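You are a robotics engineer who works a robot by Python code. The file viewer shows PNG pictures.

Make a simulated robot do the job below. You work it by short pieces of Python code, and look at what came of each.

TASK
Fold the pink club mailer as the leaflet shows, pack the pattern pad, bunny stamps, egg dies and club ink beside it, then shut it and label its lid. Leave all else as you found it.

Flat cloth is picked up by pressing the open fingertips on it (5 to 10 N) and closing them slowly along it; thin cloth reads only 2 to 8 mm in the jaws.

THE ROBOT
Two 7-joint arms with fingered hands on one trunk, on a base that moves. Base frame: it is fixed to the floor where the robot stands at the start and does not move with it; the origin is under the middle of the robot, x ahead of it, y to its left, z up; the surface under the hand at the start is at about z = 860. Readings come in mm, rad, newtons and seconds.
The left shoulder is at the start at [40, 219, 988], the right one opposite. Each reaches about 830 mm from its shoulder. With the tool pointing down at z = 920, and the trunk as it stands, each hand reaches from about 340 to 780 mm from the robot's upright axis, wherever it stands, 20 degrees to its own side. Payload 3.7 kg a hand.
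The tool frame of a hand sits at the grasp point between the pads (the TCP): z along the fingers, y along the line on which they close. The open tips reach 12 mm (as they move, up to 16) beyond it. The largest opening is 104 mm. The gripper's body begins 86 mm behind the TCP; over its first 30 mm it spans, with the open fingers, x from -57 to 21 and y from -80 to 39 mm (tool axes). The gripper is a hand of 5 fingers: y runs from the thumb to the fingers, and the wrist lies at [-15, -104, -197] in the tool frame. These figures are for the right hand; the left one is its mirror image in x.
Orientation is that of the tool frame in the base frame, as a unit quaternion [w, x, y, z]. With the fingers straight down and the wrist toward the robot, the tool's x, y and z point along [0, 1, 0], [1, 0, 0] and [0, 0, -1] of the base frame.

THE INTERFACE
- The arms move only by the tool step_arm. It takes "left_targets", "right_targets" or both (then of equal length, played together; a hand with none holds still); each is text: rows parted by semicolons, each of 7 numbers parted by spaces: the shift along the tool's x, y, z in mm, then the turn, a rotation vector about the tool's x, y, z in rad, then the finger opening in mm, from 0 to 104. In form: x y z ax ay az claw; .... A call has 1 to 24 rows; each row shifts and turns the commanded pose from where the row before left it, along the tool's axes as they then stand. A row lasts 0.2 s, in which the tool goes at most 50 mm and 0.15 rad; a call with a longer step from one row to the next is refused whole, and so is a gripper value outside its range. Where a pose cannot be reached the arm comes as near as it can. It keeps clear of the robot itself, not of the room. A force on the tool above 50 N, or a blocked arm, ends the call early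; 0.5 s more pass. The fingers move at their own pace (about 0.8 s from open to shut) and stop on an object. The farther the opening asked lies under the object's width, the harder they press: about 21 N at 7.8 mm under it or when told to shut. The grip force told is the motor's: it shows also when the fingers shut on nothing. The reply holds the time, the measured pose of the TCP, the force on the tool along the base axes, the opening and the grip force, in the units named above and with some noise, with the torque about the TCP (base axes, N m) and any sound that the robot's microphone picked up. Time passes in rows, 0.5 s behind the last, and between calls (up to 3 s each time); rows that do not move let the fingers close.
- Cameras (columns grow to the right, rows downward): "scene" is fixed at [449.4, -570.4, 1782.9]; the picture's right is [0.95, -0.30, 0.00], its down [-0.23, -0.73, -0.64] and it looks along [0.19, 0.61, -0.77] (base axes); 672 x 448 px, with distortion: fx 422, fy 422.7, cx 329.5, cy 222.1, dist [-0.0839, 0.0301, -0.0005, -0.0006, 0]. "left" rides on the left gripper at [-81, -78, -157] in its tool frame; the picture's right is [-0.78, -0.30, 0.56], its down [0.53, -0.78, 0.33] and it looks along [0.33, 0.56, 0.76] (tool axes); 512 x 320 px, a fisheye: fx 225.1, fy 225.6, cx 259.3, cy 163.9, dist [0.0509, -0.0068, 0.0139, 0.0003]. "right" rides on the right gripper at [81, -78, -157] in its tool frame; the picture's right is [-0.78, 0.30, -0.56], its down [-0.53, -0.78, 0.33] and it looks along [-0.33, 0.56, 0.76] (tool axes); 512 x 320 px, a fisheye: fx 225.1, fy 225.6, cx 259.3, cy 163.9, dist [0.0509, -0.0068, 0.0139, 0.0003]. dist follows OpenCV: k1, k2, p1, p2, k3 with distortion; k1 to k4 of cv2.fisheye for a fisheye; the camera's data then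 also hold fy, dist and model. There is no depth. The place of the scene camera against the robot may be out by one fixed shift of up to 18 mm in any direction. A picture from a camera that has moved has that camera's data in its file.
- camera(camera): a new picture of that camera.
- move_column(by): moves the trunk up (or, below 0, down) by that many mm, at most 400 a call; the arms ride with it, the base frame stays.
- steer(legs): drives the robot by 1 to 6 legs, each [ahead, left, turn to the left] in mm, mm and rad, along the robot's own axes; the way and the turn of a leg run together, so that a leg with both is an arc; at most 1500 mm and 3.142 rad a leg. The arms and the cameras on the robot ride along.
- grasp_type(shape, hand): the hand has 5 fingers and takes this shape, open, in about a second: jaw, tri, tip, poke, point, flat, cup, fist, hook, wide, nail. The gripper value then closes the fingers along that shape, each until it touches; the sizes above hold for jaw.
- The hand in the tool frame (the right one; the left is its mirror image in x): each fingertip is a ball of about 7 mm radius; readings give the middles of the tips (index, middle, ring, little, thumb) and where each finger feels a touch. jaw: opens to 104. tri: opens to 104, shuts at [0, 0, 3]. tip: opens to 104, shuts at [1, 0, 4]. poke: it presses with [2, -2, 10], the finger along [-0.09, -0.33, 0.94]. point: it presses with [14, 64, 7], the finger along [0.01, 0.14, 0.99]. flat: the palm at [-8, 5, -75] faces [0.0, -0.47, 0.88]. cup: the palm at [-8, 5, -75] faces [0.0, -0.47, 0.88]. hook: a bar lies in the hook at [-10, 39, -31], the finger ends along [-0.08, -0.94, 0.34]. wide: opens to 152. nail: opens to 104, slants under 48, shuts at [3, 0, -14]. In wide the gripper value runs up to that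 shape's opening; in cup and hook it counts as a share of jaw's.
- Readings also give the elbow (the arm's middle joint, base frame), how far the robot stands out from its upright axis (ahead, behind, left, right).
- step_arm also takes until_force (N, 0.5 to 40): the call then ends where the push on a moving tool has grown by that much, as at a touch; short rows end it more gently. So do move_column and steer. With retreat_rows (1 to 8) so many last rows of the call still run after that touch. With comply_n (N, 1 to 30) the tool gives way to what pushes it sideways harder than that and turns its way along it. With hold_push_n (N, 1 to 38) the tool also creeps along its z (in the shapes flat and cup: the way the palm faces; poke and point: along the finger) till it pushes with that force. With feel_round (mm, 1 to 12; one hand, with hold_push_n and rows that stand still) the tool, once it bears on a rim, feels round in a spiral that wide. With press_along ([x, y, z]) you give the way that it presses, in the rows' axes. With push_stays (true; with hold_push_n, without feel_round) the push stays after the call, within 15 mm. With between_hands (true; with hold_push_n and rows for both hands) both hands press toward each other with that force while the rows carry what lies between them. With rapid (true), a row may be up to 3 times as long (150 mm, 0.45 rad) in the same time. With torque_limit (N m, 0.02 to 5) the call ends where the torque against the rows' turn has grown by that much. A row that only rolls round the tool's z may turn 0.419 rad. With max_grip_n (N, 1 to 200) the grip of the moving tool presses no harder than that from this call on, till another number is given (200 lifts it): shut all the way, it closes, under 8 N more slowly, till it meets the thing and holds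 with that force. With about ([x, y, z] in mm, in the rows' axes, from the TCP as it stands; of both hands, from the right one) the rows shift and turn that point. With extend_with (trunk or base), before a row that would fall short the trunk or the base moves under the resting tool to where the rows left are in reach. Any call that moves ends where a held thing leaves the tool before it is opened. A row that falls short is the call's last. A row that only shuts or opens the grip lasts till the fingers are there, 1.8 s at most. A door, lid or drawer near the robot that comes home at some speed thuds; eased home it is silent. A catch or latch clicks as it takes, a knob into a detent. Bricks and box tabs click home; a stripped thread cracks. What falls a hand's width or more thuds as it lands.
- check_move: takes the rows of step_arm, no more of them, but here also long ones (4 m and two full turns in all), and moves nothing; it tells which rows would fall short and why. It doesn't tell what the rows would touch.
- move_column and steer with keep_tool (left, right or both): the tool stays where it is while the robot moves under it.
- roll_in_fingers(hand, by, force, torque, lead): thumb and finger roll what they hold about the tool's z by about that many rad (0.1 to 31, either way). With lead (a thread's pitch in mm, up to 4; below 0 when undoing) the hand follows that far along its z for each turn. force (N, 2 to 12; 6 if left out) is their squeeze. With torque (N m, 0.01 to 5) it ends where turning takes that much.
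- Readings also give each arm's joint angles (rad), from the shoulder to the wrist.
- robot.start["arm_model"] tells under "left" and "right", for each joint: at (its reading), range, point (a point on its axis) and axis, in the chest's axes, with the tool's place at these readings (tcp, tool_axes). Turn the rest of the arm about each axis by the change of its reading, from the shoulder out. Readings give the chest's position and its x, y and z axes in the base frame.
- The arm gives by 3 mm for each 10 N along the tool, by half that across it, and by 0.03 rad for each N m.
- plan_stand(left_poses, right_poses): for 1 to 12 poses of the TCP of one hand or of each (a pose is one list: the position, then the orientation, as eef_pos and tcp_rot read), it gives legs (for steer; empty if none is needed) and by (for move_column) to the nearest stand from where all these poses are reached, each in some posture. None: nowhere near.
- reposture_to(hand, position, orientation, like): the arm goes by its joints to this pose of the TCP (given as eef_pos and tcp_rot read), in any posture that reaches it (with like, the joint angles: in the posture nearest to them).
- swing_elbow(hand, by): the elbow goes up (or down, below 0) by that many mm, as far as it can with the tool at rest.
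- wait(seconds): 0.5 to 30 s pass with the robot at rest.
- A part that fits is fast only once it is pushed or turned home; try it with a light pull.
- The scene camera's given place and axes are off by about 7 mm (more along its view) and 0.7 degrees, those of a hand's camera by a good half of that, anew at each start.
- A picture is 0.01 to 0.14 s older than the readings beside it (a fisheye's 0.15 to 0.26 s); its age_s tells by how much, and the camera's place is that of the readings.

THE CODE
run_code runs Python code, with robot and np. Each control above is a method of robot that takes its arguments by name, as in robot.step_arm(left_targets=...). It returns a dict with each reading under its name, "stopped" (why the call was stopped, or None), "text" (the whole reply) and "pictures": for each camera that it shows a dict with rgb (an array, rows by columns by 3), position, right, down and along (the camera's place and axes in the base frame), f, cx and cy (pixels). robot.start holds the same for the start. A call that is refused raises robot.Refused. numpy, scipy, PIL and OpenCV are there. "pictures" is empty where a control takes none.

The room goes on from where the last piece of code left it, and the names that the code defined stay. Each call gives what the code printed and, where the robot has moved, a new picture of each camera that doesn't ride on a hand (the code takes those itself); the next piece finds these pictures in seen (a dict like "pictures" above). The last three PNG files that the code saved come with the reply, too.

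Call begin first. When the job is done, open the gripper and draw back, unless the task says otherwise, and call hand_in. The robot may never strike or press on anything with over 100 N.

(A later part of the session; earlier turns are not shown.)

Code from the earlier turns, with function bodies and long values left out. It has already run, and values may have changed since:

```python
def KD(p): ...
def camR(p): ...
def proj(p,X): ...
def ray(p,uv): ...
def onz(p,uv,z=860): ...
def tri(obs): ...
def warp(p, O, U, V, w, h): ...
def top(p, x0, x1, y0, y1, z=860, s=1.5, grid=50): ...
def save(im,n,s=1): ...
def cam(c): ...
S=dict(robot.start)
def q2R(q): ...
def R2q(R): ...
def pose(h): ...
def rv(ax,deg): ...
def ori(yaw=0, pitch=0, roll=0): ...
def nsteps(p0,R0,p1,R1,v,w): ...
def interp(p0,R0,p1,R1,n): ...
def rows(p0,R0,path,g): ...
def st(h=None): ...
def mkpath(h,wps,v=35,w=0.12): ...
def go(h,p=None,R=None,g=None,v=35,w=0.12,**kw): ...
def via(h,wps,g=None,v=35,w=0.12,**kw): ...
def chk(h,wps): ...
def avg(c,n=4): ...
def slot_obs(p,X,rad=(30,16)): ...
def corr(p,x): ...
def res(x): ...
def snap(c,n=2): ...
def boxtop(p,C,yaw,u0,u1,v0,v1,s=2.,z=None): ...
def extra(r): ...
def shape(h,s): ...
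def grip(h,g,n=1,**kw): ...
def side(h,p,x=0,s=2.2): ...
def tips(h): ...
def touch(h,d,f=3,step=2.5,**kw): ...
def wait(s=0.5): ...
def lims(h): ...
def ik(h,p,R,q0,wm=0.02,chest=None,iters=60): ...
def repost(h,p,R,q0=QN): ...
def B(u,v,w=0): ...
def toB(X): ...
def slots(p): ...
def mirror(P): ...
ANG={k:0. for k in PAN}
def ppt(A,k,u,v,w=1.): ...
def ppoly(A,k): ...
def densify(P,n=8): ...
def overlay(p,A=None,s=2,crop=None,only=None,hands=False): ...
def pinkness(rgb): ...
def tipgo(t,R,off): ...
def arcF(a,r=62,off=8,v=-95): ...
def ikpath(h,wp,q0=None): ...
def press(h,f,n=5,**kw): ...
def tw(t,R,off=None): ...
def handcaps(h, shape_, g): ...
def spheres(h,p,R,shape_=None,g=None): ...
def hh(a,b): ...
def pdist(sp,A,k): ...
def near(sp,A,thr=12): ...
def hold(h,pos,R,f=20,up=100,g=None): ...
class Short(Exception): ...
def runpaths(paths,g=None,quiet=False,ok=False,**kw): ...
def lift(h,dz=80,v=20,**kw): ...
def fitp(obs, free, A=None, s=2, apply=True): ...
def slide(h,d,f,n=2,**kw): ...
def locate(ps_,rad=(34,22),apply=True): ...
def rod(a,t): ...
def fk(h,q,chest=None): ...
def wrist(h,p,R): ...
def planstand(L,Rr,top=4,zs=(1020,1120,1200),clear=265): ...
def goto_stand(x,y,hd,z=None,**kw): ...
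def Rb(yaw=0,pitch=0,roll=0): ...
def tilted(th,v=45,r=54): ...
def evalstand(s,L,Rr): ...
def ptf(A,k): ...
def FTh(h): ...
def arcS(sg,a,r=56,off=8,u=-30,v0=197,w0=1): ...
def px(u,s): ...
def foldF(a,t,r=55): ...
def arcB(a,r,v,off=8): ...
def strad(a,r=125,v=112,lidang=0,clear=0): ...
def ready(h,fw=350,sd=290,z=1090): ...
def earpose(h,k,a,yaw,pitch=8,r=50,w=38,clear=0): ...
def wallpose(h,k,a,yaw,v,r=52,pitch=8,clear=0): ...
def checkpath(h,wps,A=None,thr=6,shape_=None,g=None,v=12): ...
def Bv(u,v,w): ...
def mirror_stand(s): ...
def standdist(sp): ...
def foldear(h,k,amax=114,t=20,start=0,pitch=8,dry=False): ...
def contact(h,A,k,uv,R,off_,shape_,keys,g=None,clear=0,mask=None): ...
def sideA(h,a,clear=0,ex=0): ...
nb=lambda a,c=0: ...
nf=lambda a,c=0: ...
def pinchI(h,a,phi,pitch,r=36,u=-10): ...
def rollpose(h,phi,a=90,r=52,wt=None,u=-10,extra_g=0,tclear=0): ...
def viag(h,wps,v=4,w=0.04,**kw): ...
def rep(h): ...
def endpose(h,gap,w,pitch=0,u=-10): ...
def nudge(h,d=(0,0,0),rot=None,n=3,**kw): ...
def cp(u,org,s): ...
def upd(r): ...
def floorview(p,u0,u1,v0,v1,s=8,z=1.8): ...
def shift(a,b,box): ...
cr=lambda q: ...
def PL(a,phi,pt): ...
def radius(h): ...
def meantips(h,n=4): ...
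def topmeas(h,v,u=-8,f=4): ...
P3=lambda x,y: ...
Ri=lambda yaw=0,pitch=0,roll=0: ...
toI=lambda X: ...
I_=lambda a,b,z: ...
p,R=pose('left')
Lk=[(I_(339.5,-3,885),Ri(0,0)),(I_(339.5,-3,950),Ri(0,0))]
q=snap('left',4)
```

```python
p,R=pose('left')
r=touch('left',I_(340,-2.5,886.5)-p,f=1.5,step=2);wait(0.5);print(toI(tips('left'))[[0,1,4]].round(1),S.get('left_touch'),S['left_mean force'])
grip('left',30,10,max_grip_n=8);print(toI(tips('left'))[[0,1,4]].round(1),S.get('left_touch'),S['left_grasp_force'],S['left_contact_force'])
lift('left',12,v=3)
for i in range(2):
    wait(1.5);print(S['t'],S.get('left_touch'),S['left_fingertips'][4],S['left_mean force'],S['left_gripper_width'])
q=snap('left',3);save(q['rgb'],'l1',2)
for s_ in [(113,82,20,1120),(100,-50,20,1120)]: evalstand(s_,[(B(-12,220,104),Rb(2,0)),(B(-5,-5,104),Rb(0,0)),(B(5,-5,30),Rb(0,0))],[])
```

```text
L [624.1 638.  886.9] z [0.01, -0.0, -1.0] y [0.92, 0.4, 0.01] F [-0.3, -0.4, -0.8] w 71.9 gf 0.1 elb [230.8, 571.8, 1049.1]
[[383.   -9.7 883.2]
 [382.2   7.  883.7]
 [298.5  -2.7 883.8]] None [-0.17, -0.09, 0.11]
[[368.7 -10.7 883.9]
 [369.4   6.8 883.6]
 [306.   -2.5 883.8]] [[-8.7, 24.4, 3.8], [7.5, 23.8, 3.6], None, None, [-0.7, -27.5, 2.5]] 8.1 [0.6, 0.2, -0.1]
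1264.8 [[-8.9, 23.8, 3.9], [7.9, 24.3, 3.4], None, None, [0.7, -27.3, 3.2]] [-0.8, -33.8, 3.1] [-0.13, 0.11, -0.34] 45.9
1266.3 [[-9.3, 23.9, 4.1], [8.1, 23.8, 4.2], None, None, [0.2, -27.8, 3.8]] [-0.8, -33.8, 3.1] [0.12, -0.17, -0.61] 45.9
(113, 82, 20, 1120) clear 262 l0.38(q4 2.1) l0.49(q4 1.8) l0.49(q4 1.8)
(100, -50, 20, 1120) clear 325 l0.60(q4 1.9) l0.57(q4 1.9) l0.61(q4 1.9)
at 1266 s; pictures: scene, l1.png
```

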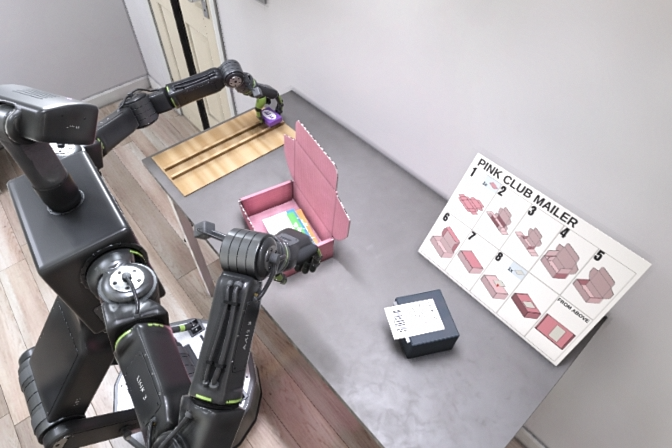

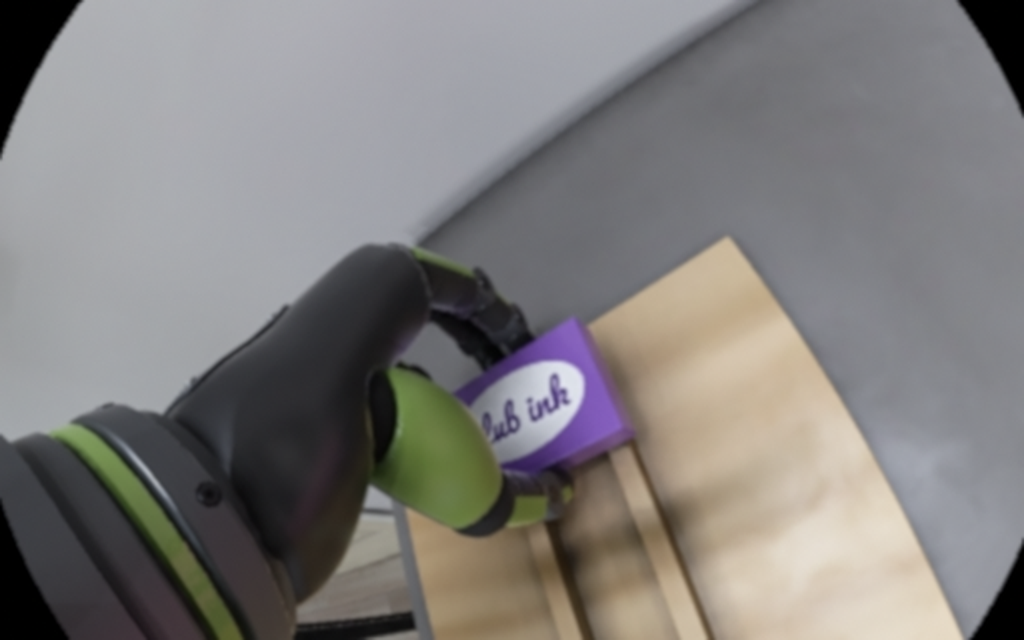

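```python
p,R=pose('left')
via('left',[(p+[0,0,30],R),(I_(230,-10,935),Ri(0,0))],v=20,quiet=True)
goto_stand(95,-50,20)
via('left',[(B(-12,240,104),Rb(2,0)),(B(-5,-5,104),Rb(-1,0)),(B(6,-6,80),Rb(-2,0))],v=20,quiet=True)
print(S.get('left_touch'))
go('left',B(7,-6,46),Rb(-2,0),v=10,quiet=True)
r=touch('left',[0,0,-26],f=1.5,step=1.5);print(toB(tips('left'))[[0,1,4]].round(1),S.get('left_touch'))
grip('left',56,4);grip('left',68,3);print(S.get('left_touch'),toB(tips('left'))[[0,1,4]].round(1))
lift('left',15,v=4);print(S.get('left_touch'))
lift('left',90,v=15)
q=snap('left',3);save(overlay(q,s=3,only=['F','B','lid']),'l1')
```

```text
stand [96.8, -50.2, 0.349] [95.7, -51.7, 1117.4]
[[-7.5, 24.1, 3.5], [8.9, 23.9, 3.6], None, None, [-0.2, -28.0, 3.2]]
  (touch: stopped in row 13 (lef)
L [563.8 140.1 894.9] z [-0.0, 0.0, -1.0] y [0.99, 0.15, 0.0] F [-1.0, -0.2, 0.0] w 46.0 gf 7.6 elb [287.4, 367.7, 1025.6]
[[ 34.5 -13.4  29.7]
 [ 35.1   2.6  29.3]
 [-28.7  -3.3  31.1]] [[-7.6, 23.8, 4.5], [9.0, 24.0, 3.9], None, None, [0.1, -29.6, 3.0]]
None [[ 45.7 -15.6  28.8]
 [ 47.7   3.2  28.6]
 [-35.7  -3.2  30.2]]
None
at 1286 s; pictures: scene, l1.png
```

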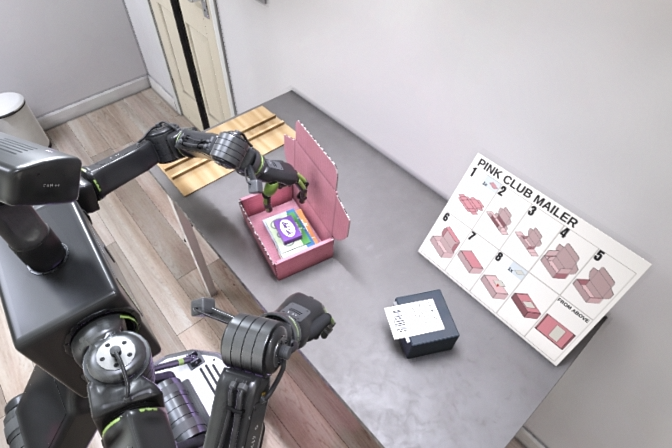

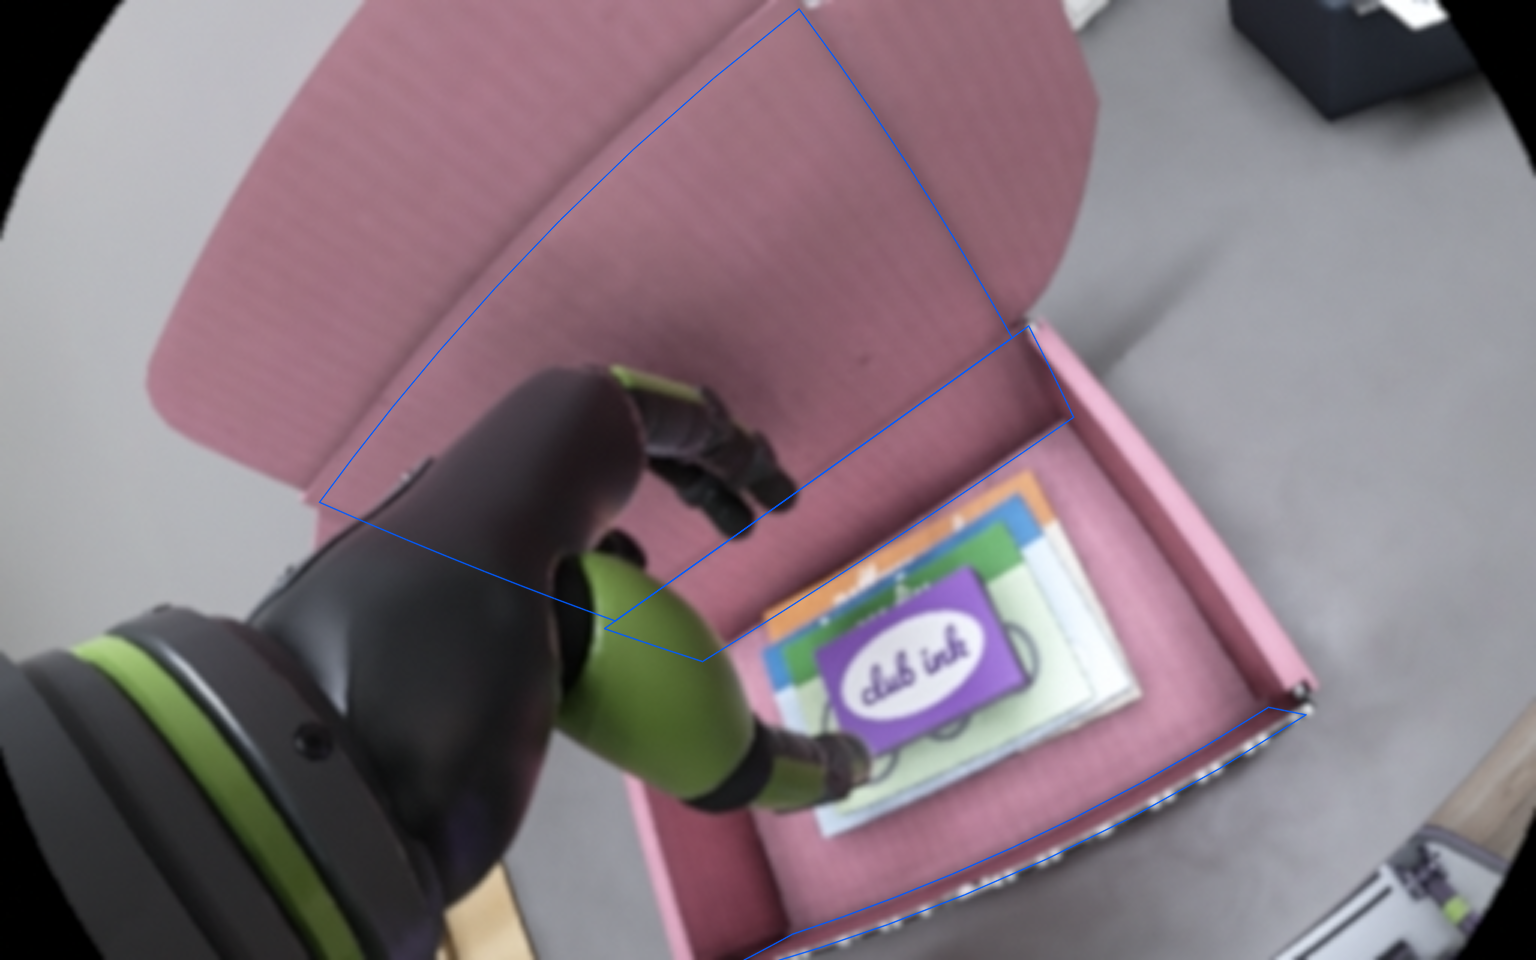

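```python
sc=snap('scene',6);save(sc['rgb'][140:375,410:660],'s1',5)
```

```text
at 1286 s; pictures: s1.png
```

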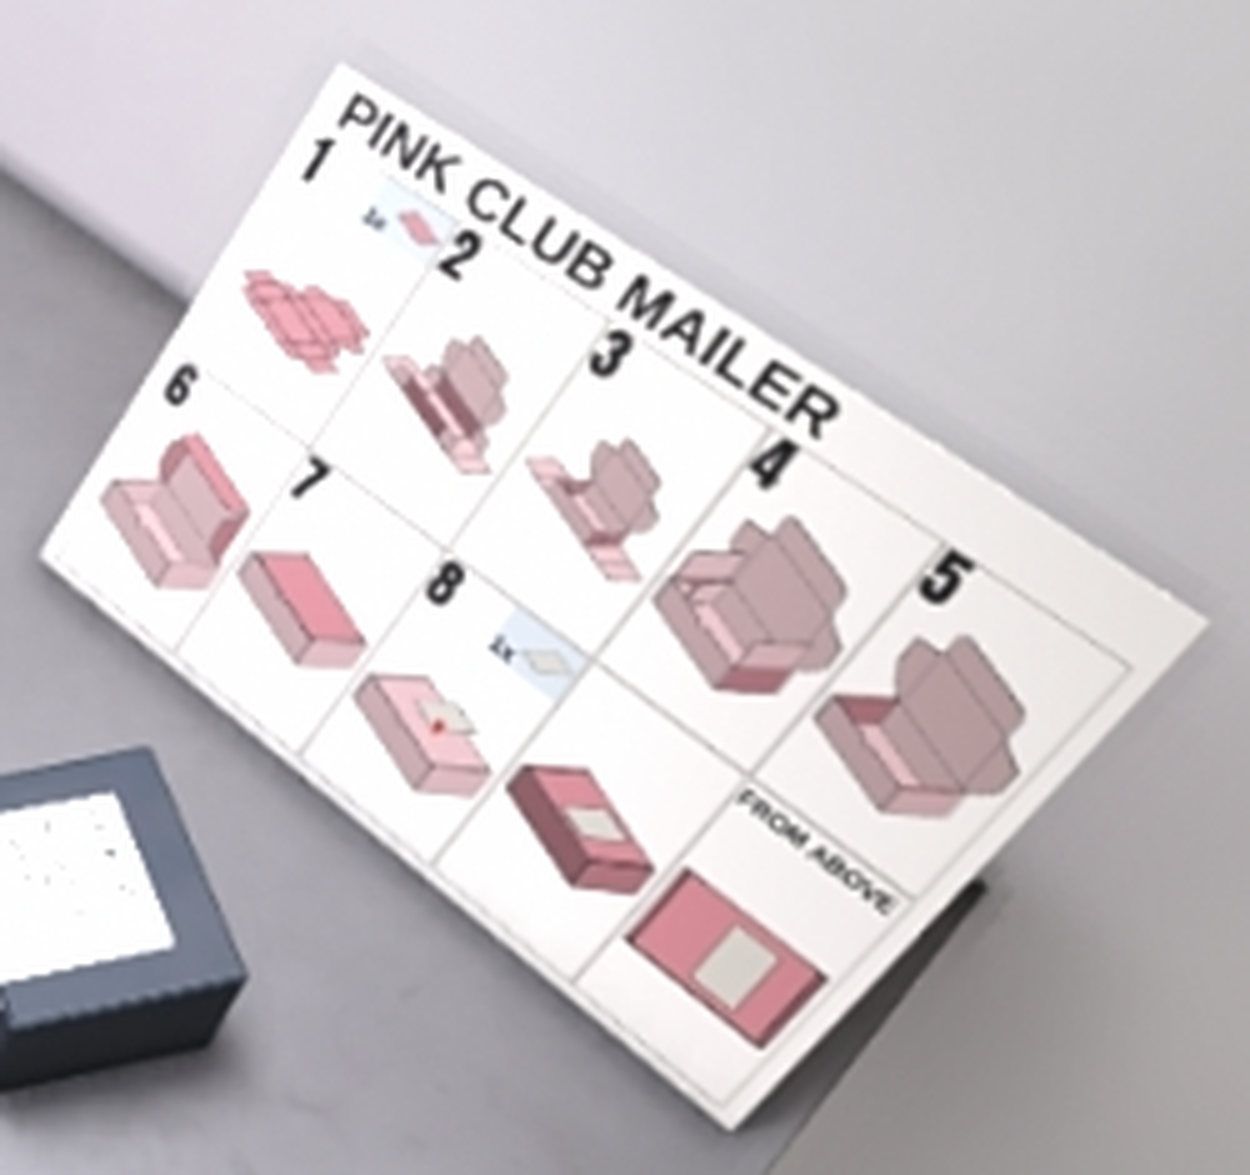

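```python
SG={'left':1,'right':-1}
def wingpose(h,a,d=48,s=92,roll=80,yaw=0,clear=0,A=None):
    sg=SG[h];k='WL' if sg>0 else 'WR';A=dict(ANG if A is None else A);A[k]=a
    R=Rb(sg*yaw,0,-sg*roll)
    return contact(h,A,k,(150.5+s,sg*(109.5+d)),R,(sg*11,59,4),'jaw',[k],g=104,clear=clear,mask=lambda P:P[:,1]>20)
def toppinch(h,v,e=28,roll=15,pitch=0,up=0):
    sg=SG[h];R=Rb(0,pitch,-sg*roll)
    return ppt(ANG,'tuck',299.5+e,v)-R@np.array([0,0,3.5+up]),R
for a in (0,30,60,90,115):
    P=wingpose('left',a);sp=spheres('left',*P,'jaw',104);so=spheres('right',*toppinch('right',45),'jaw',0)
    print(a,toB(P[0]).round(),near(sp,dict(ANG,WL=a)),'hands',hh(sp,so))
print(near(spheres('right',*toppinch('right',45),'jaw',40),ANG))
sL=planstand([wingpose('left',0,clear=15),wingpose('left',60),wingpose('left',115)],[toppinch('right',45),toppinch('right',45,up=80)],top=6,zs=(1120,1180,1230))
```

```text
0 [ 40. 160. 177.] WL 0@[-6, 59, 3] | low 130 hands 111.7
30 [ 16. 158. 179.] WL 0@[-6, 59, 3] | low 132 hands 112.7
60 [ -5. 144. 180.] WL 0@[-6, 59, 3] | low 134 hands 106.4
90 [-17. 121. 181.] WL 0@[-6, 59, 3] | low 135 hands 93.0
115 [-16. 100. 181.] WL 0@[-6, 59, 3] | low 134 hands 79.4
 | low 240
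(np.float64(0.43), np.float64(0.59), np.float64(0.54), 50, 130, 20, 1230)
(np.float64(0.43), np.float64(0.59), np.float64(0.53), 50, 90, 20, 1230)
(np.float64(0.4), np.float64(0.55), np.float64(0.53), 20, 130, 20, 1180)
(np.float64(0.4), np.float64(0.55), np.float64(0.5), 50, 90, 20, 1180)
(np.float64(0.38), np.float64(0.56), np.float64(0.61), 80, 90, 20, 1230)
(np.float64(0.38), np.float64(0.56), np.float64(0.57), 50, 50, 20, 1180)
at 1286 s; pictures: none, as the robot has not moved
```

```python
via('left',[(B(-30,0,170),Rb(0,0)),(B(-90,230,200),Rb(0,0))],v=30,quiet=True)
shape('left','jaw');grip('left',104,1,max_grip_n=200);grip('right',44,2,max_grip_n=200)
goto_stand(40,100,18,1200);st()
P=toppinch('right',45,up=75)
checkpath('right',[(B(-20,-120,340),Rb(10,0,10)),P])
```

```text
stand [35.5, 105.1, 0.307] [38.6, 101.4, 1202.1]
L [ 384.3  489.9 1147. ] z [0.0, -0.0, -1.0] y [0.99, 0.15, 0.0] F [-1.0, 0.9, -0.6] w 96.3 gf 0.1 elb [71.1, 631.7, 1189.6]
R [ 427.8 -123.2 1182.9] z [0.0, 0.0, -1.0] y [0.73, 0.68, 0.0] F [-0.1, 0.1, -0.1] w 42.7 gf 0.0 elb [207.3, -404.0, 1229.0]
  path: hands 268.9 {}
at 1295 s; pictures: scene
```

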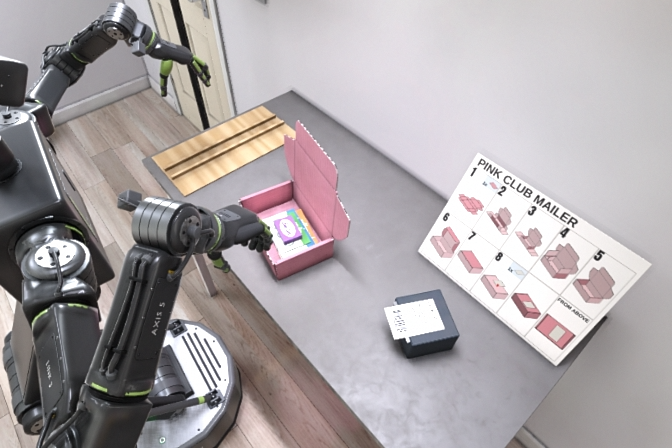

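```python
via('right',[(B(-20,-120,340),Rb(10,0,10)),P],quiet=True);st('right')
W0=wingpose('left',0,clear=14)
via('left',[(B(0,330,230),Rb(0,0,-50)),(W0[0]+Bv(0,90,0),W0[1])],quiet=True);st('left');print(S['left_joint angles'])
q=snap('left',3);save(overlay(q,s=3),'l1')
p=snap('right',3);save(overlay(p,s=3),'r1')
```

```text
R [ 646.7  188.8 1187. ] z [-0.05, 0.25, -0.97] y [0.98, 0.18, -0.0] F [0.0, 0.0, 0.0] w 42.8 gf 0.0 elb [461.8, -118.7, 1207.7]
L [ 560.5  398.6 1034.8] z [0.19, -0.97, -0.17] y [0.98, 0.19, 0.0] F [-0.3, 0.0, -0.3] w 96.3 gf 0.0 elb [128.6, 553.9, 1026.6]
[0.724, 0.658, -0.593, 1.356, 2.065, -0.78, 0.271]
at 1304 s; pictures: scene, l1.png, r1.png
```

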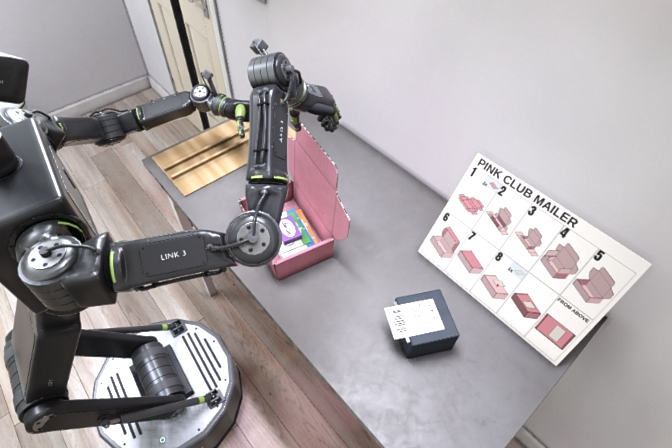

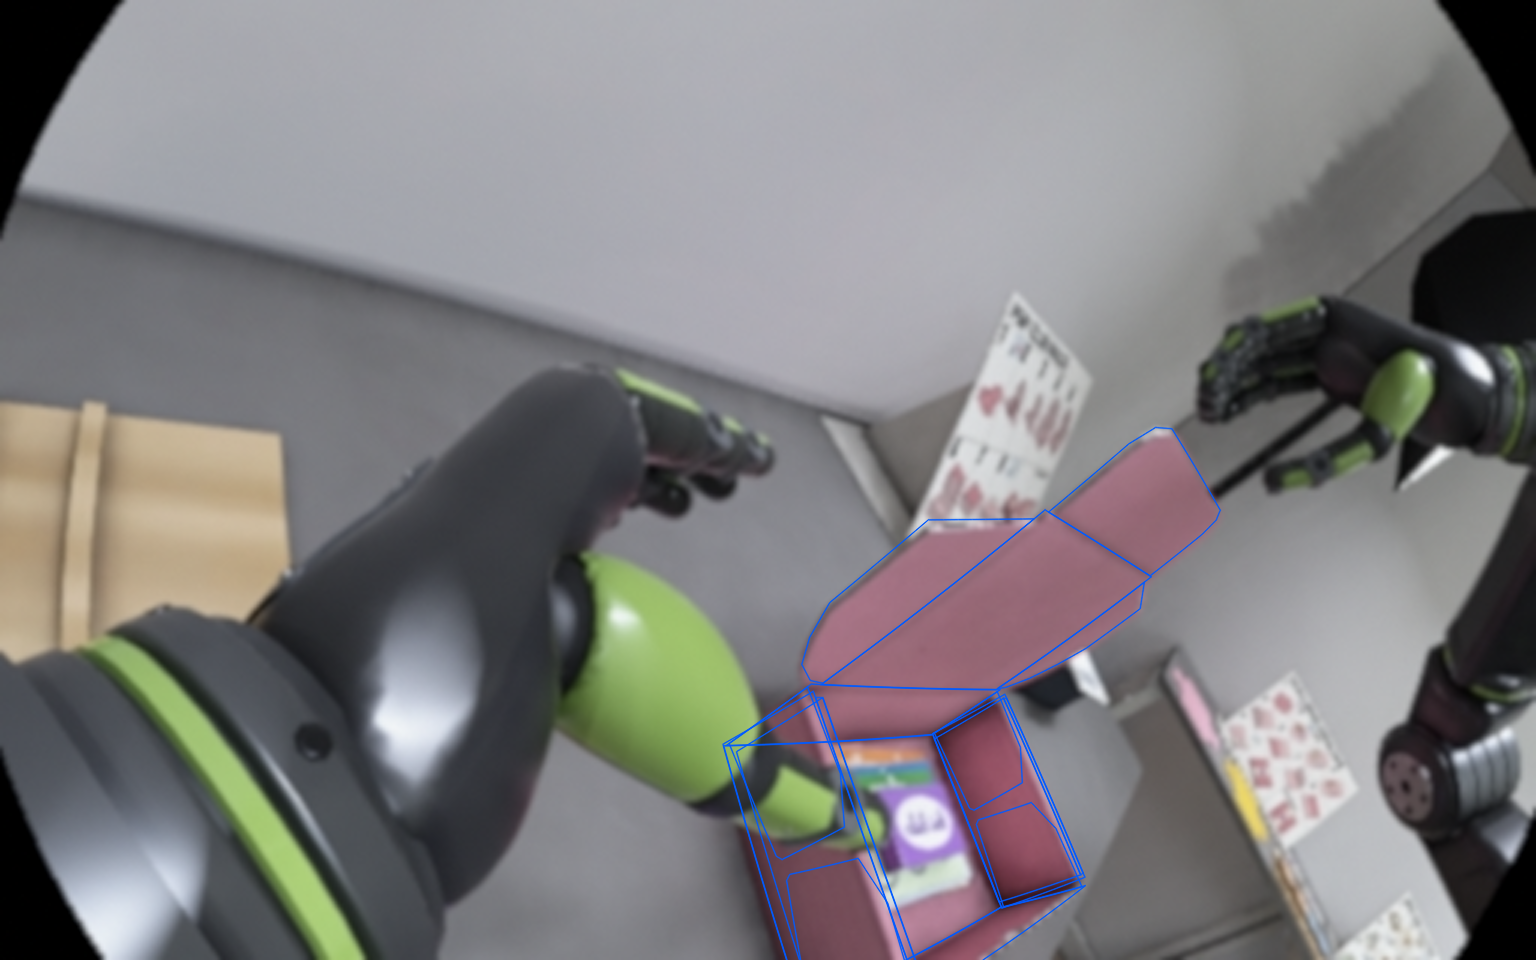

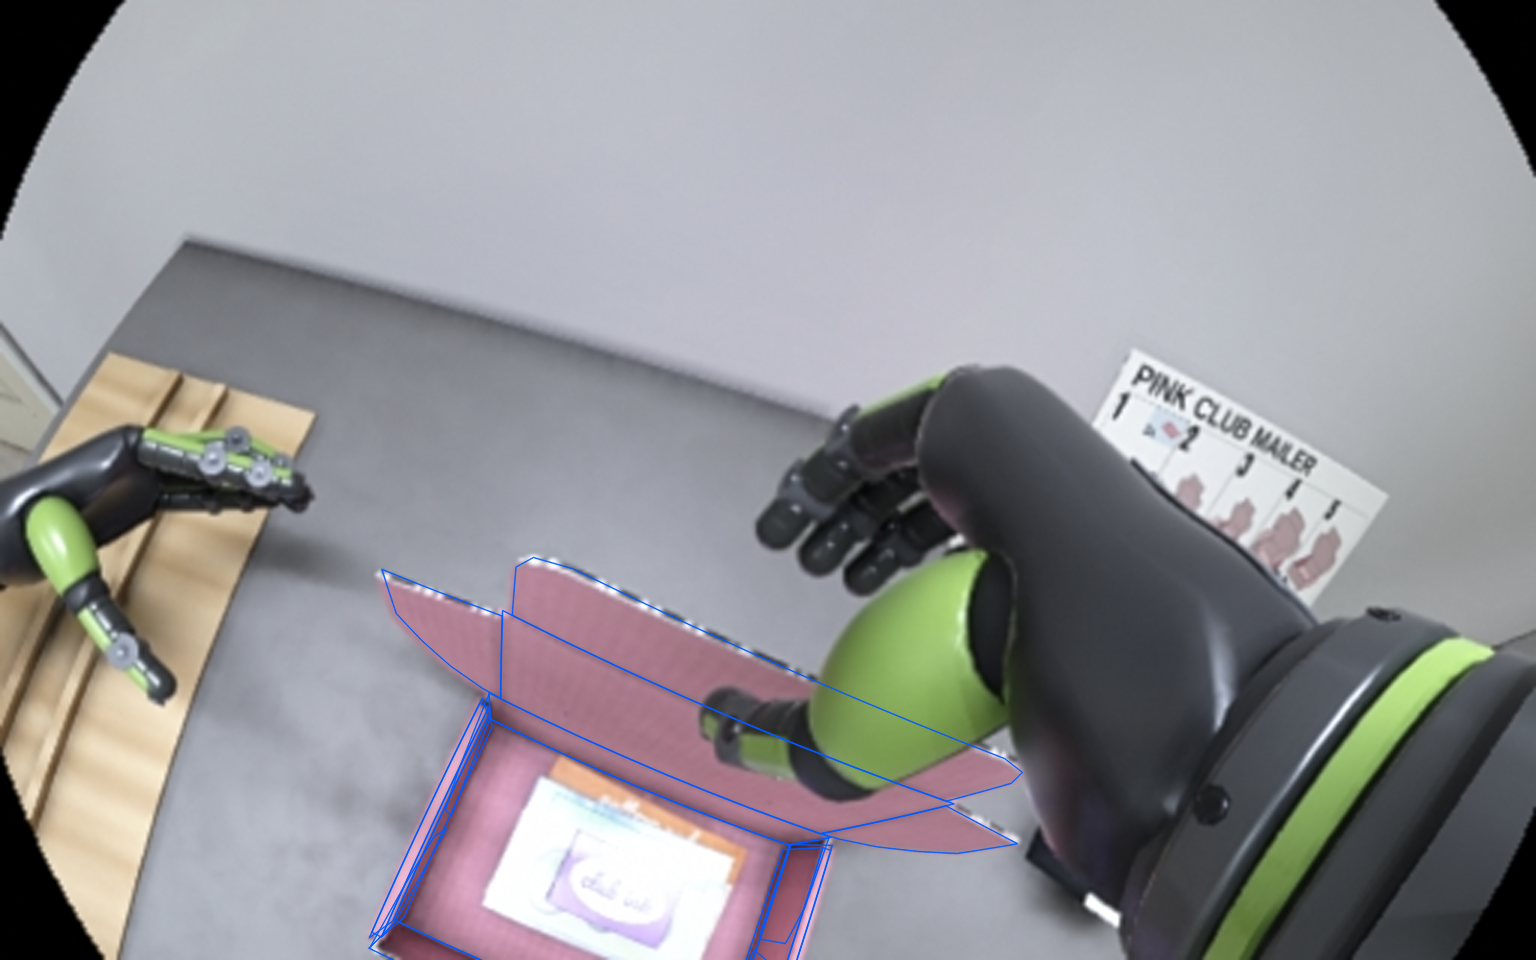

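```python
go('right',*toppinch('right',45),v=12,quiet=True);st('right')
grip('right',20,2);grip('right',0,5);rep('right')
go('left',*W0,v=15,quiet=True);rep('left')
via('left',[wingpose('left',a) for a in (0,10,20,30,40,50)],v=6,quiet=True);st();print(S.get('left_touch'))
p=snap('right',2);save(overlay(p,dict(ANG,WL=50),s=3,only=['WL','lid','F']),'r1')
```

```text
R [ 642.   203.5 1117.1] z [-0.05, 0.26, -0.96] y [0.98, 0.19, -0.0] F [-0.6, -0.7, 0.5] w 42.8 gf 0.1 elb [456.7, -123.3, 1165.1]
R [ 642.   203.4 1116.9] z [-0.05, 0.26, -0.96] y [0.98, 0.19, -0.0] F [0.2, -0.5, -0.1] w 0.4 gf 20.6 elb [457.1, -122.5, 1165.9]
[[99.6, 46.9, 253.5], [98.6, 33.5, 249.0], [97.3, 16.9, 247.1], [86.2, 43.6, 253.2]] [[2.5, -0.2, 3.0], [-10.0, -0.8, 1.4], [-26.9, -1.9, 0.7], [-42.6, -2.8, -12.4], [0.0, -2.7, 1.6]]
L [ 582.   308.4 1039.3] z [0.18, -0.97, -0.17] y [0.98, 0.18, -0.0] F [0.7, -0.8, -0.3] w 96.3 gf 0.0 elb [154.2, 536.7, 1020.0]
[[112.3, 154.2, 183.4], [114.4, 156.0, 165.4], [116.2, 161.9, 151.6], [-4.2, 156.9, 178.2]] [[-7.9, 42.2, -17.0], None, None, None, None]
L [ 530.9  291.9 1042.4] z [0.18, -0.97, -0.17] y [0.98, 0.19, -0.0] F [1.7, 3.1, -0.3] w 97.4 gf 0.0 elb [113.4, 561.5, 1022.1]
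R [ 641.   203.4 1116.8] z [-0.06, 0.26, -0.96] y [0.98, 0.2, -0.01] F [-2.5, -1.6, -0.2] w 0.0 gf 21.2 elb [457.1, -122.5, 1165.9]
[[-6.7, 56.2, 4.5], None, None, None, None]
at 1318 s; pictures: scene, r1.png
```

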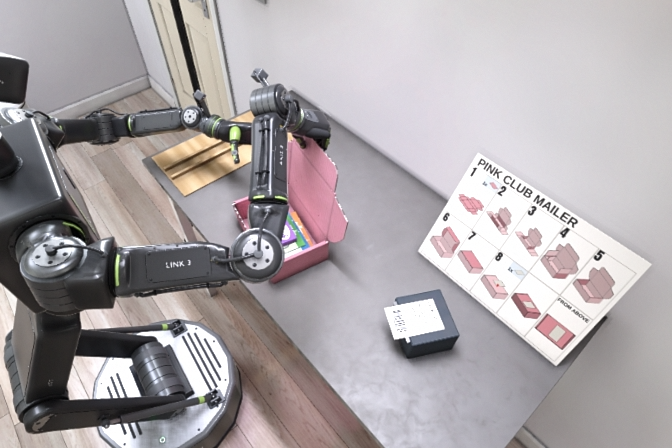

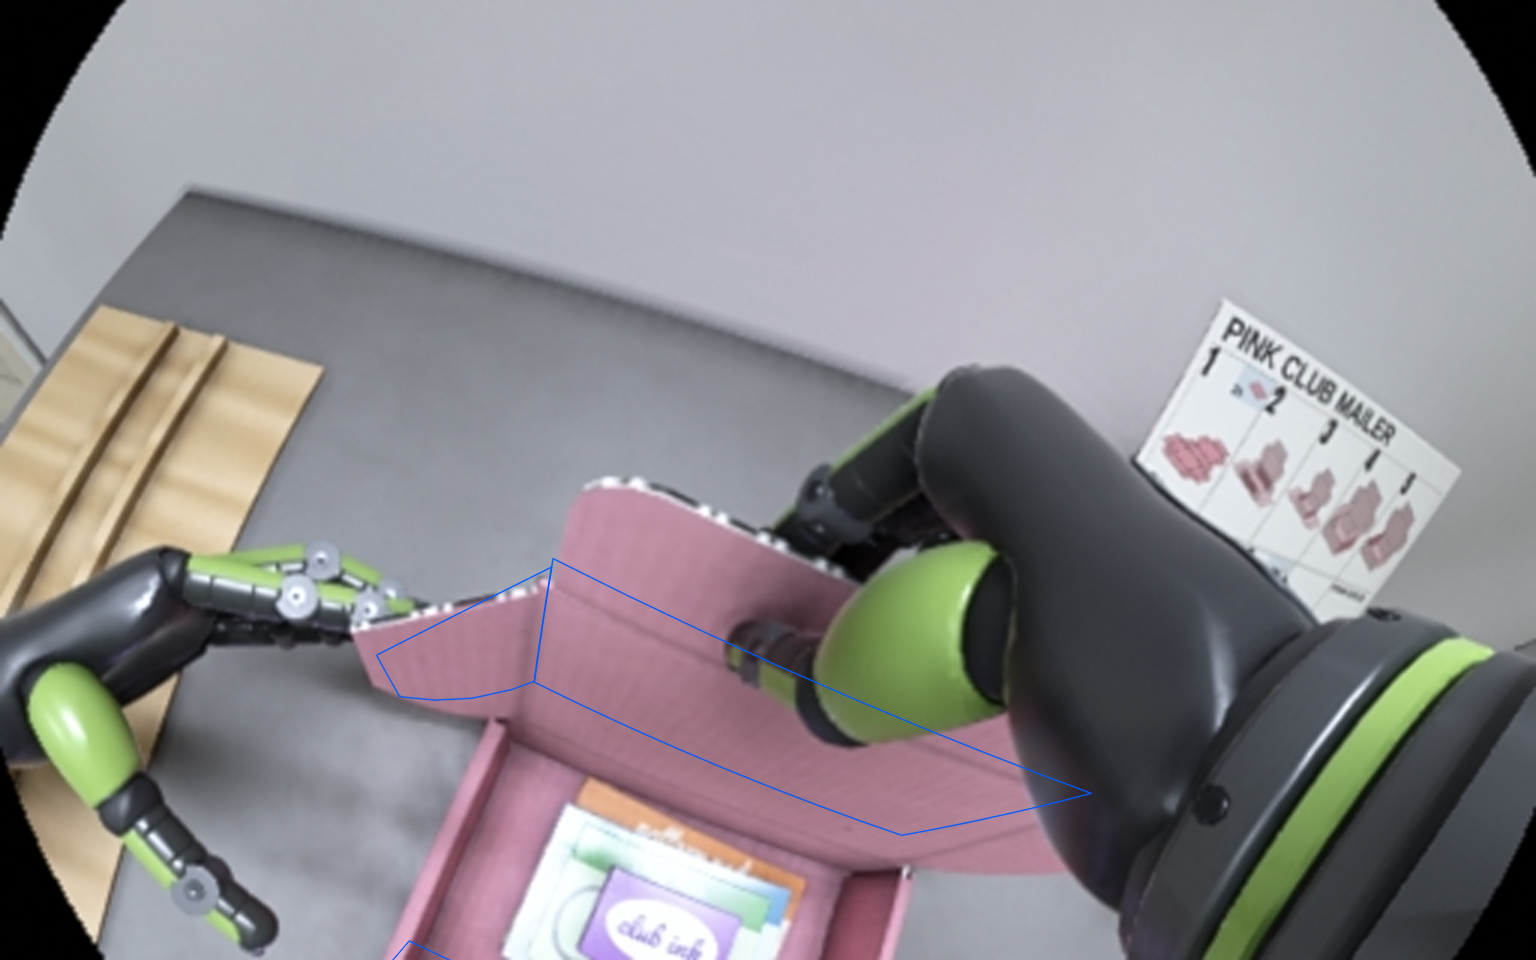

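```python
q=snap('left',3);sc=snap('scene',3)
fitp([(p,'B',(150.5,117.5),(503,719)),(p,'B',(150.5,-117.5),(910,869)),(p,'lid',(299.5,109.5),(548,580)),(p,'WL',(271,173),(352,627)),(p,'tuck',((367,85),(367,-85)),(700,509)),(p,'OL',((-78,194),(78,194)),(400,925))],['x','y','yaw','lid','tuck','WL'],s=3)
save(overlay(p,s=3),'r1');save(overlay(q,s=3),'l1');save(overlay(sc,s=4,crop=(200,110,450,330)),'s1')
```

```text
{'x': 536.9, 'y': 136.1, 'yaw': 11.9, 'lid': -6.4, 'tuck': 2.1, 'WL': 31.9} res [-0.2, -0.7, -1.0, 0.5, -0.8, -0.0, 0.9, 0.0, 0.0, -1.3]
at 1320 s; pictures: r1.png, l1.png, s1.png
```

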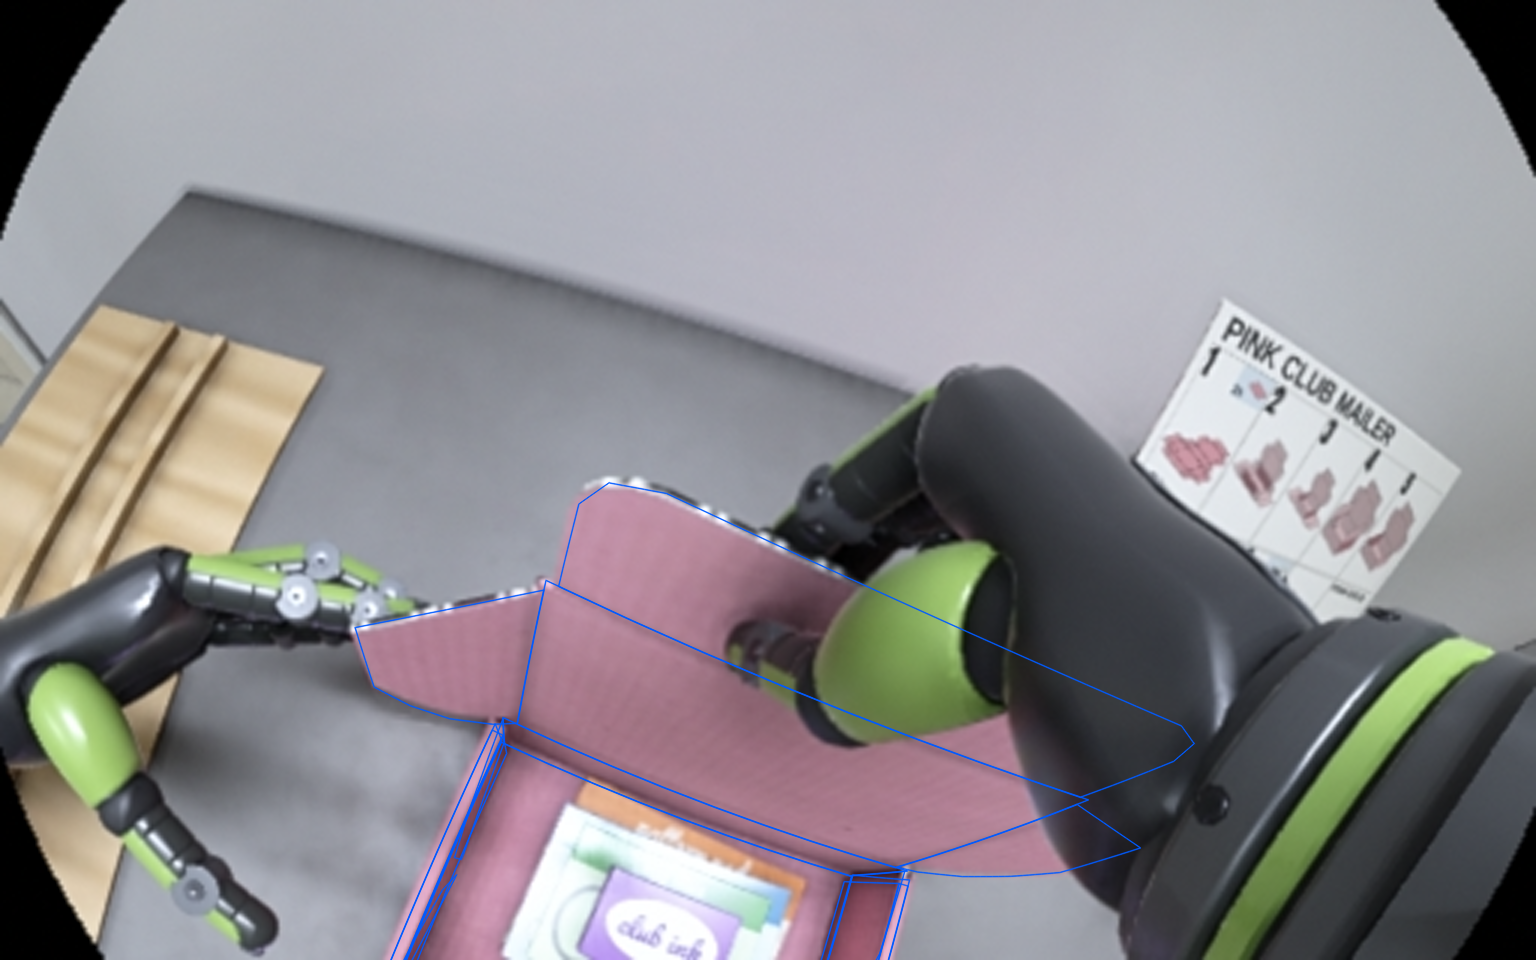

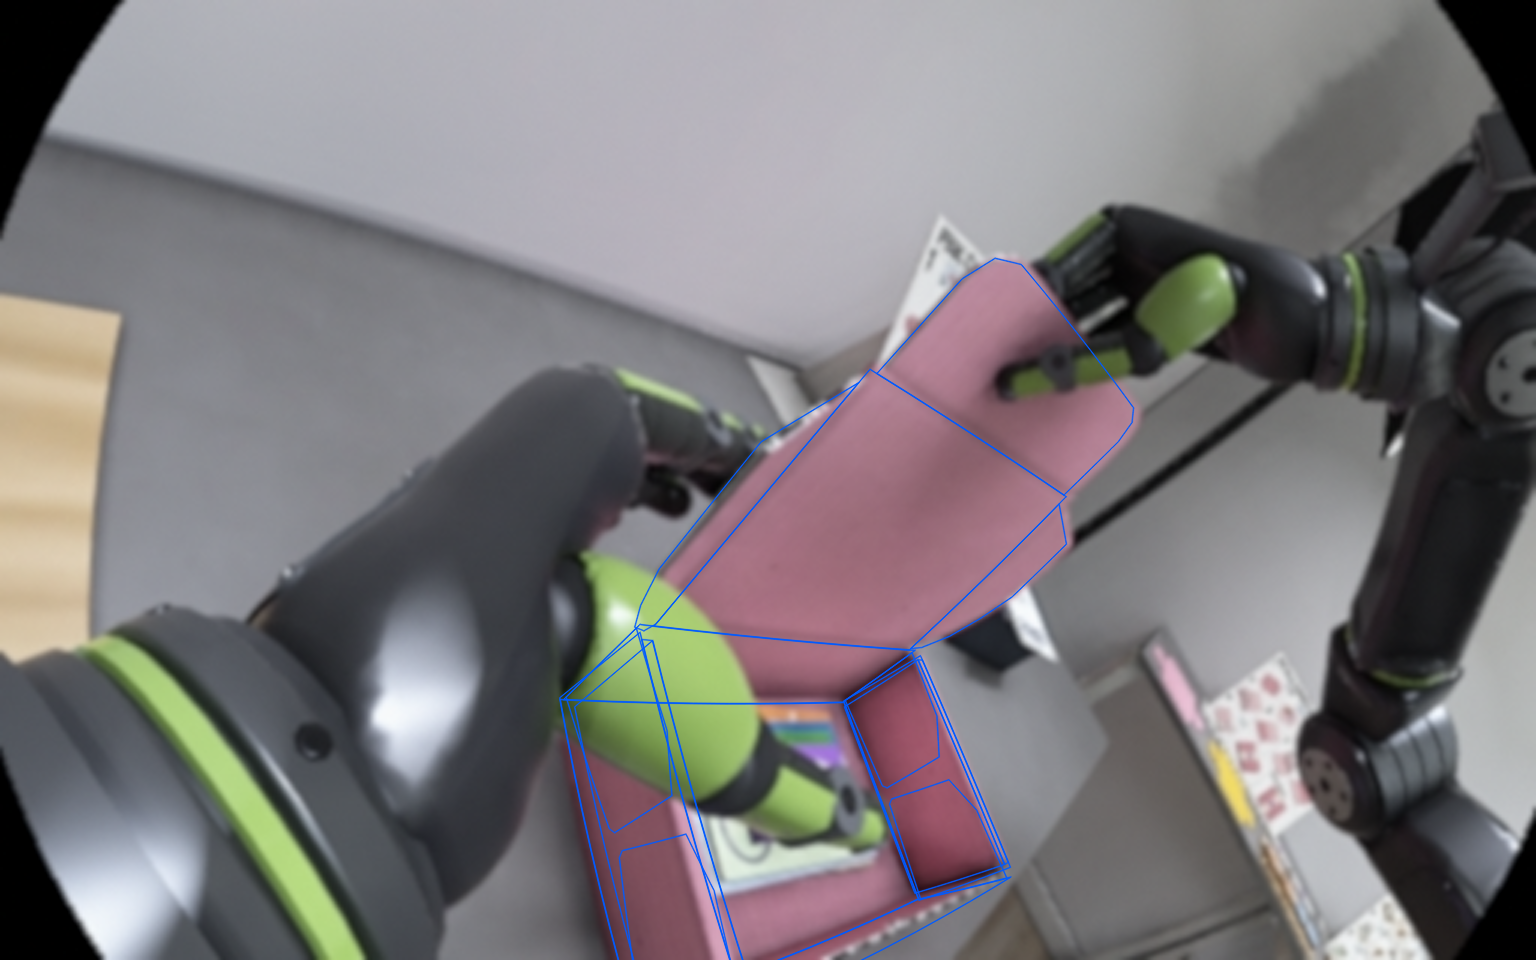

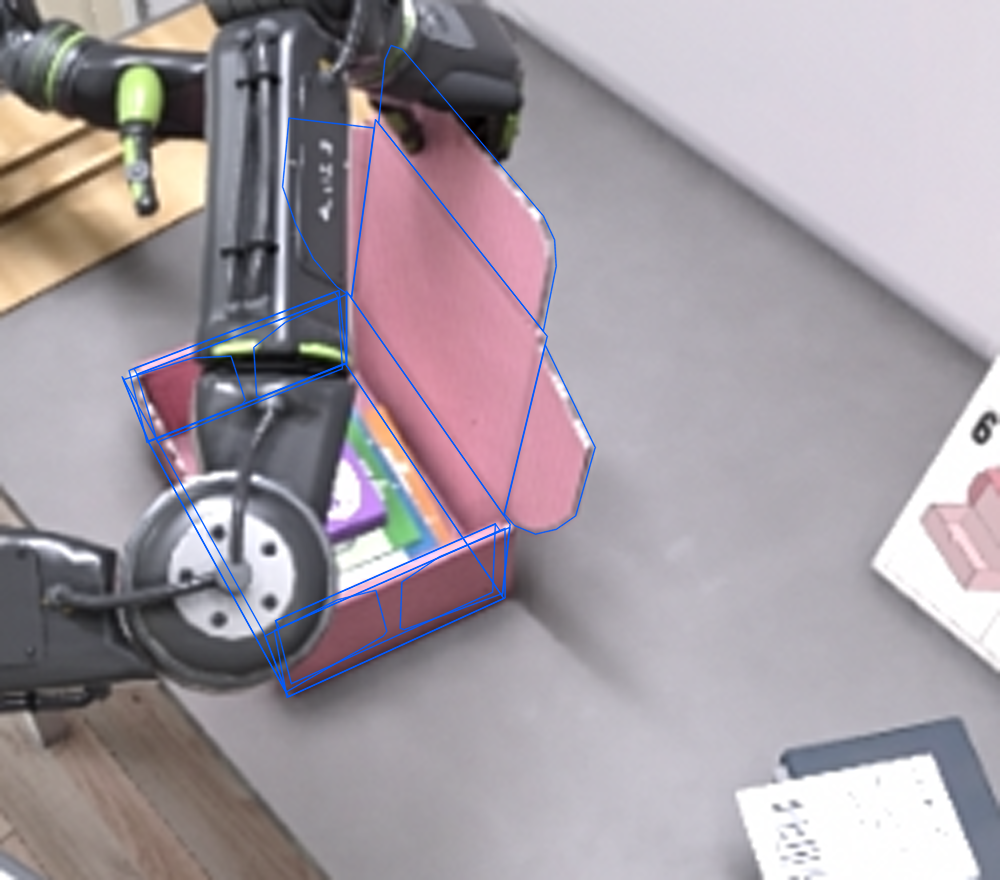

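```python
CR=((200,110),4)
fitp([(p,'B',(150.5,117.5),(503,719)),(p,'B',(150.5,-117.5),(910,869)),(p,'lid',(299.5,109.5),(548,580)),(p,'WL',(271,173),(352,627)),(p,'tuck',((367,85),(367,-85)),(700,509)),(p,'OL',((-78,194),(78,194)),(400,925)),
 (q,'base',(76,-112.6),(846,699)),(sc,'OR',(78,-119.5),(514,592))+CR,(sc,'OL',(-78,194),(131,368))+CR],['x','y','yaw','B','lid','tuck','WL'],s=3)
pr,Rr=pose('right');go('right',pr+[0,0,-2],Rr,v=1,quiet=True);st('right')
via('left',[wingpose('left',a,d=dd) for a,dd in ((42,47),(52,46),(62,45),(72,45))],v=5,quiet=True);st();print(S.get('left_touch'))
p=snap('right',2);save(overlay(p,dict(ANG,WL=72),s=3,only=['WL','lid','B','OL']),'r1')
```

```text
{'x': 540.0, 'y': 136.4, 'yaw': 12.0, 'B': 88.0, 'lid': -8.8, 'tuck': 2.2, 'WL': 31.7} res [-0.1, -0.5, -0.8, 0.5, -0.7, 0.1, 1.0, 0.0, 0.0, -1.6, -2.9, 0.1, -1.2, 0.9, 0.5, 0.2]
R [ 641.9  204.  1116. ] z [-0.06, 0.26, -0.96] y [0.98, 0.19, -0.0] F [-0.5, -2.2, 0.3] w 0.0 gf 20.9 elb [454.8, -124.2, 1163.5]
L [ 511.6  270.  1045.9] z [0.21, -0.96, -0.17] y [0.98, 0.21, 0.0] F [1.5, 1.7, -0.9] w 96.7 gf 0.1 elb [105.2, 572.3, 1034.1]
R [ 641.6  204.5 1116. ] z [-0.06, 0.26, -0.96] y [0.98, 0.19, -0.0] F [-0.9, -1.4, 0.0] w 0.0 gf 20.8 elb [459.0, -121.8, 1164.6]
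[[-7.0, 57.6, 6.6], [6.6, 62.5, 10.7], None, None, None]
at 1325 s; pictures: scene, r1.png
```

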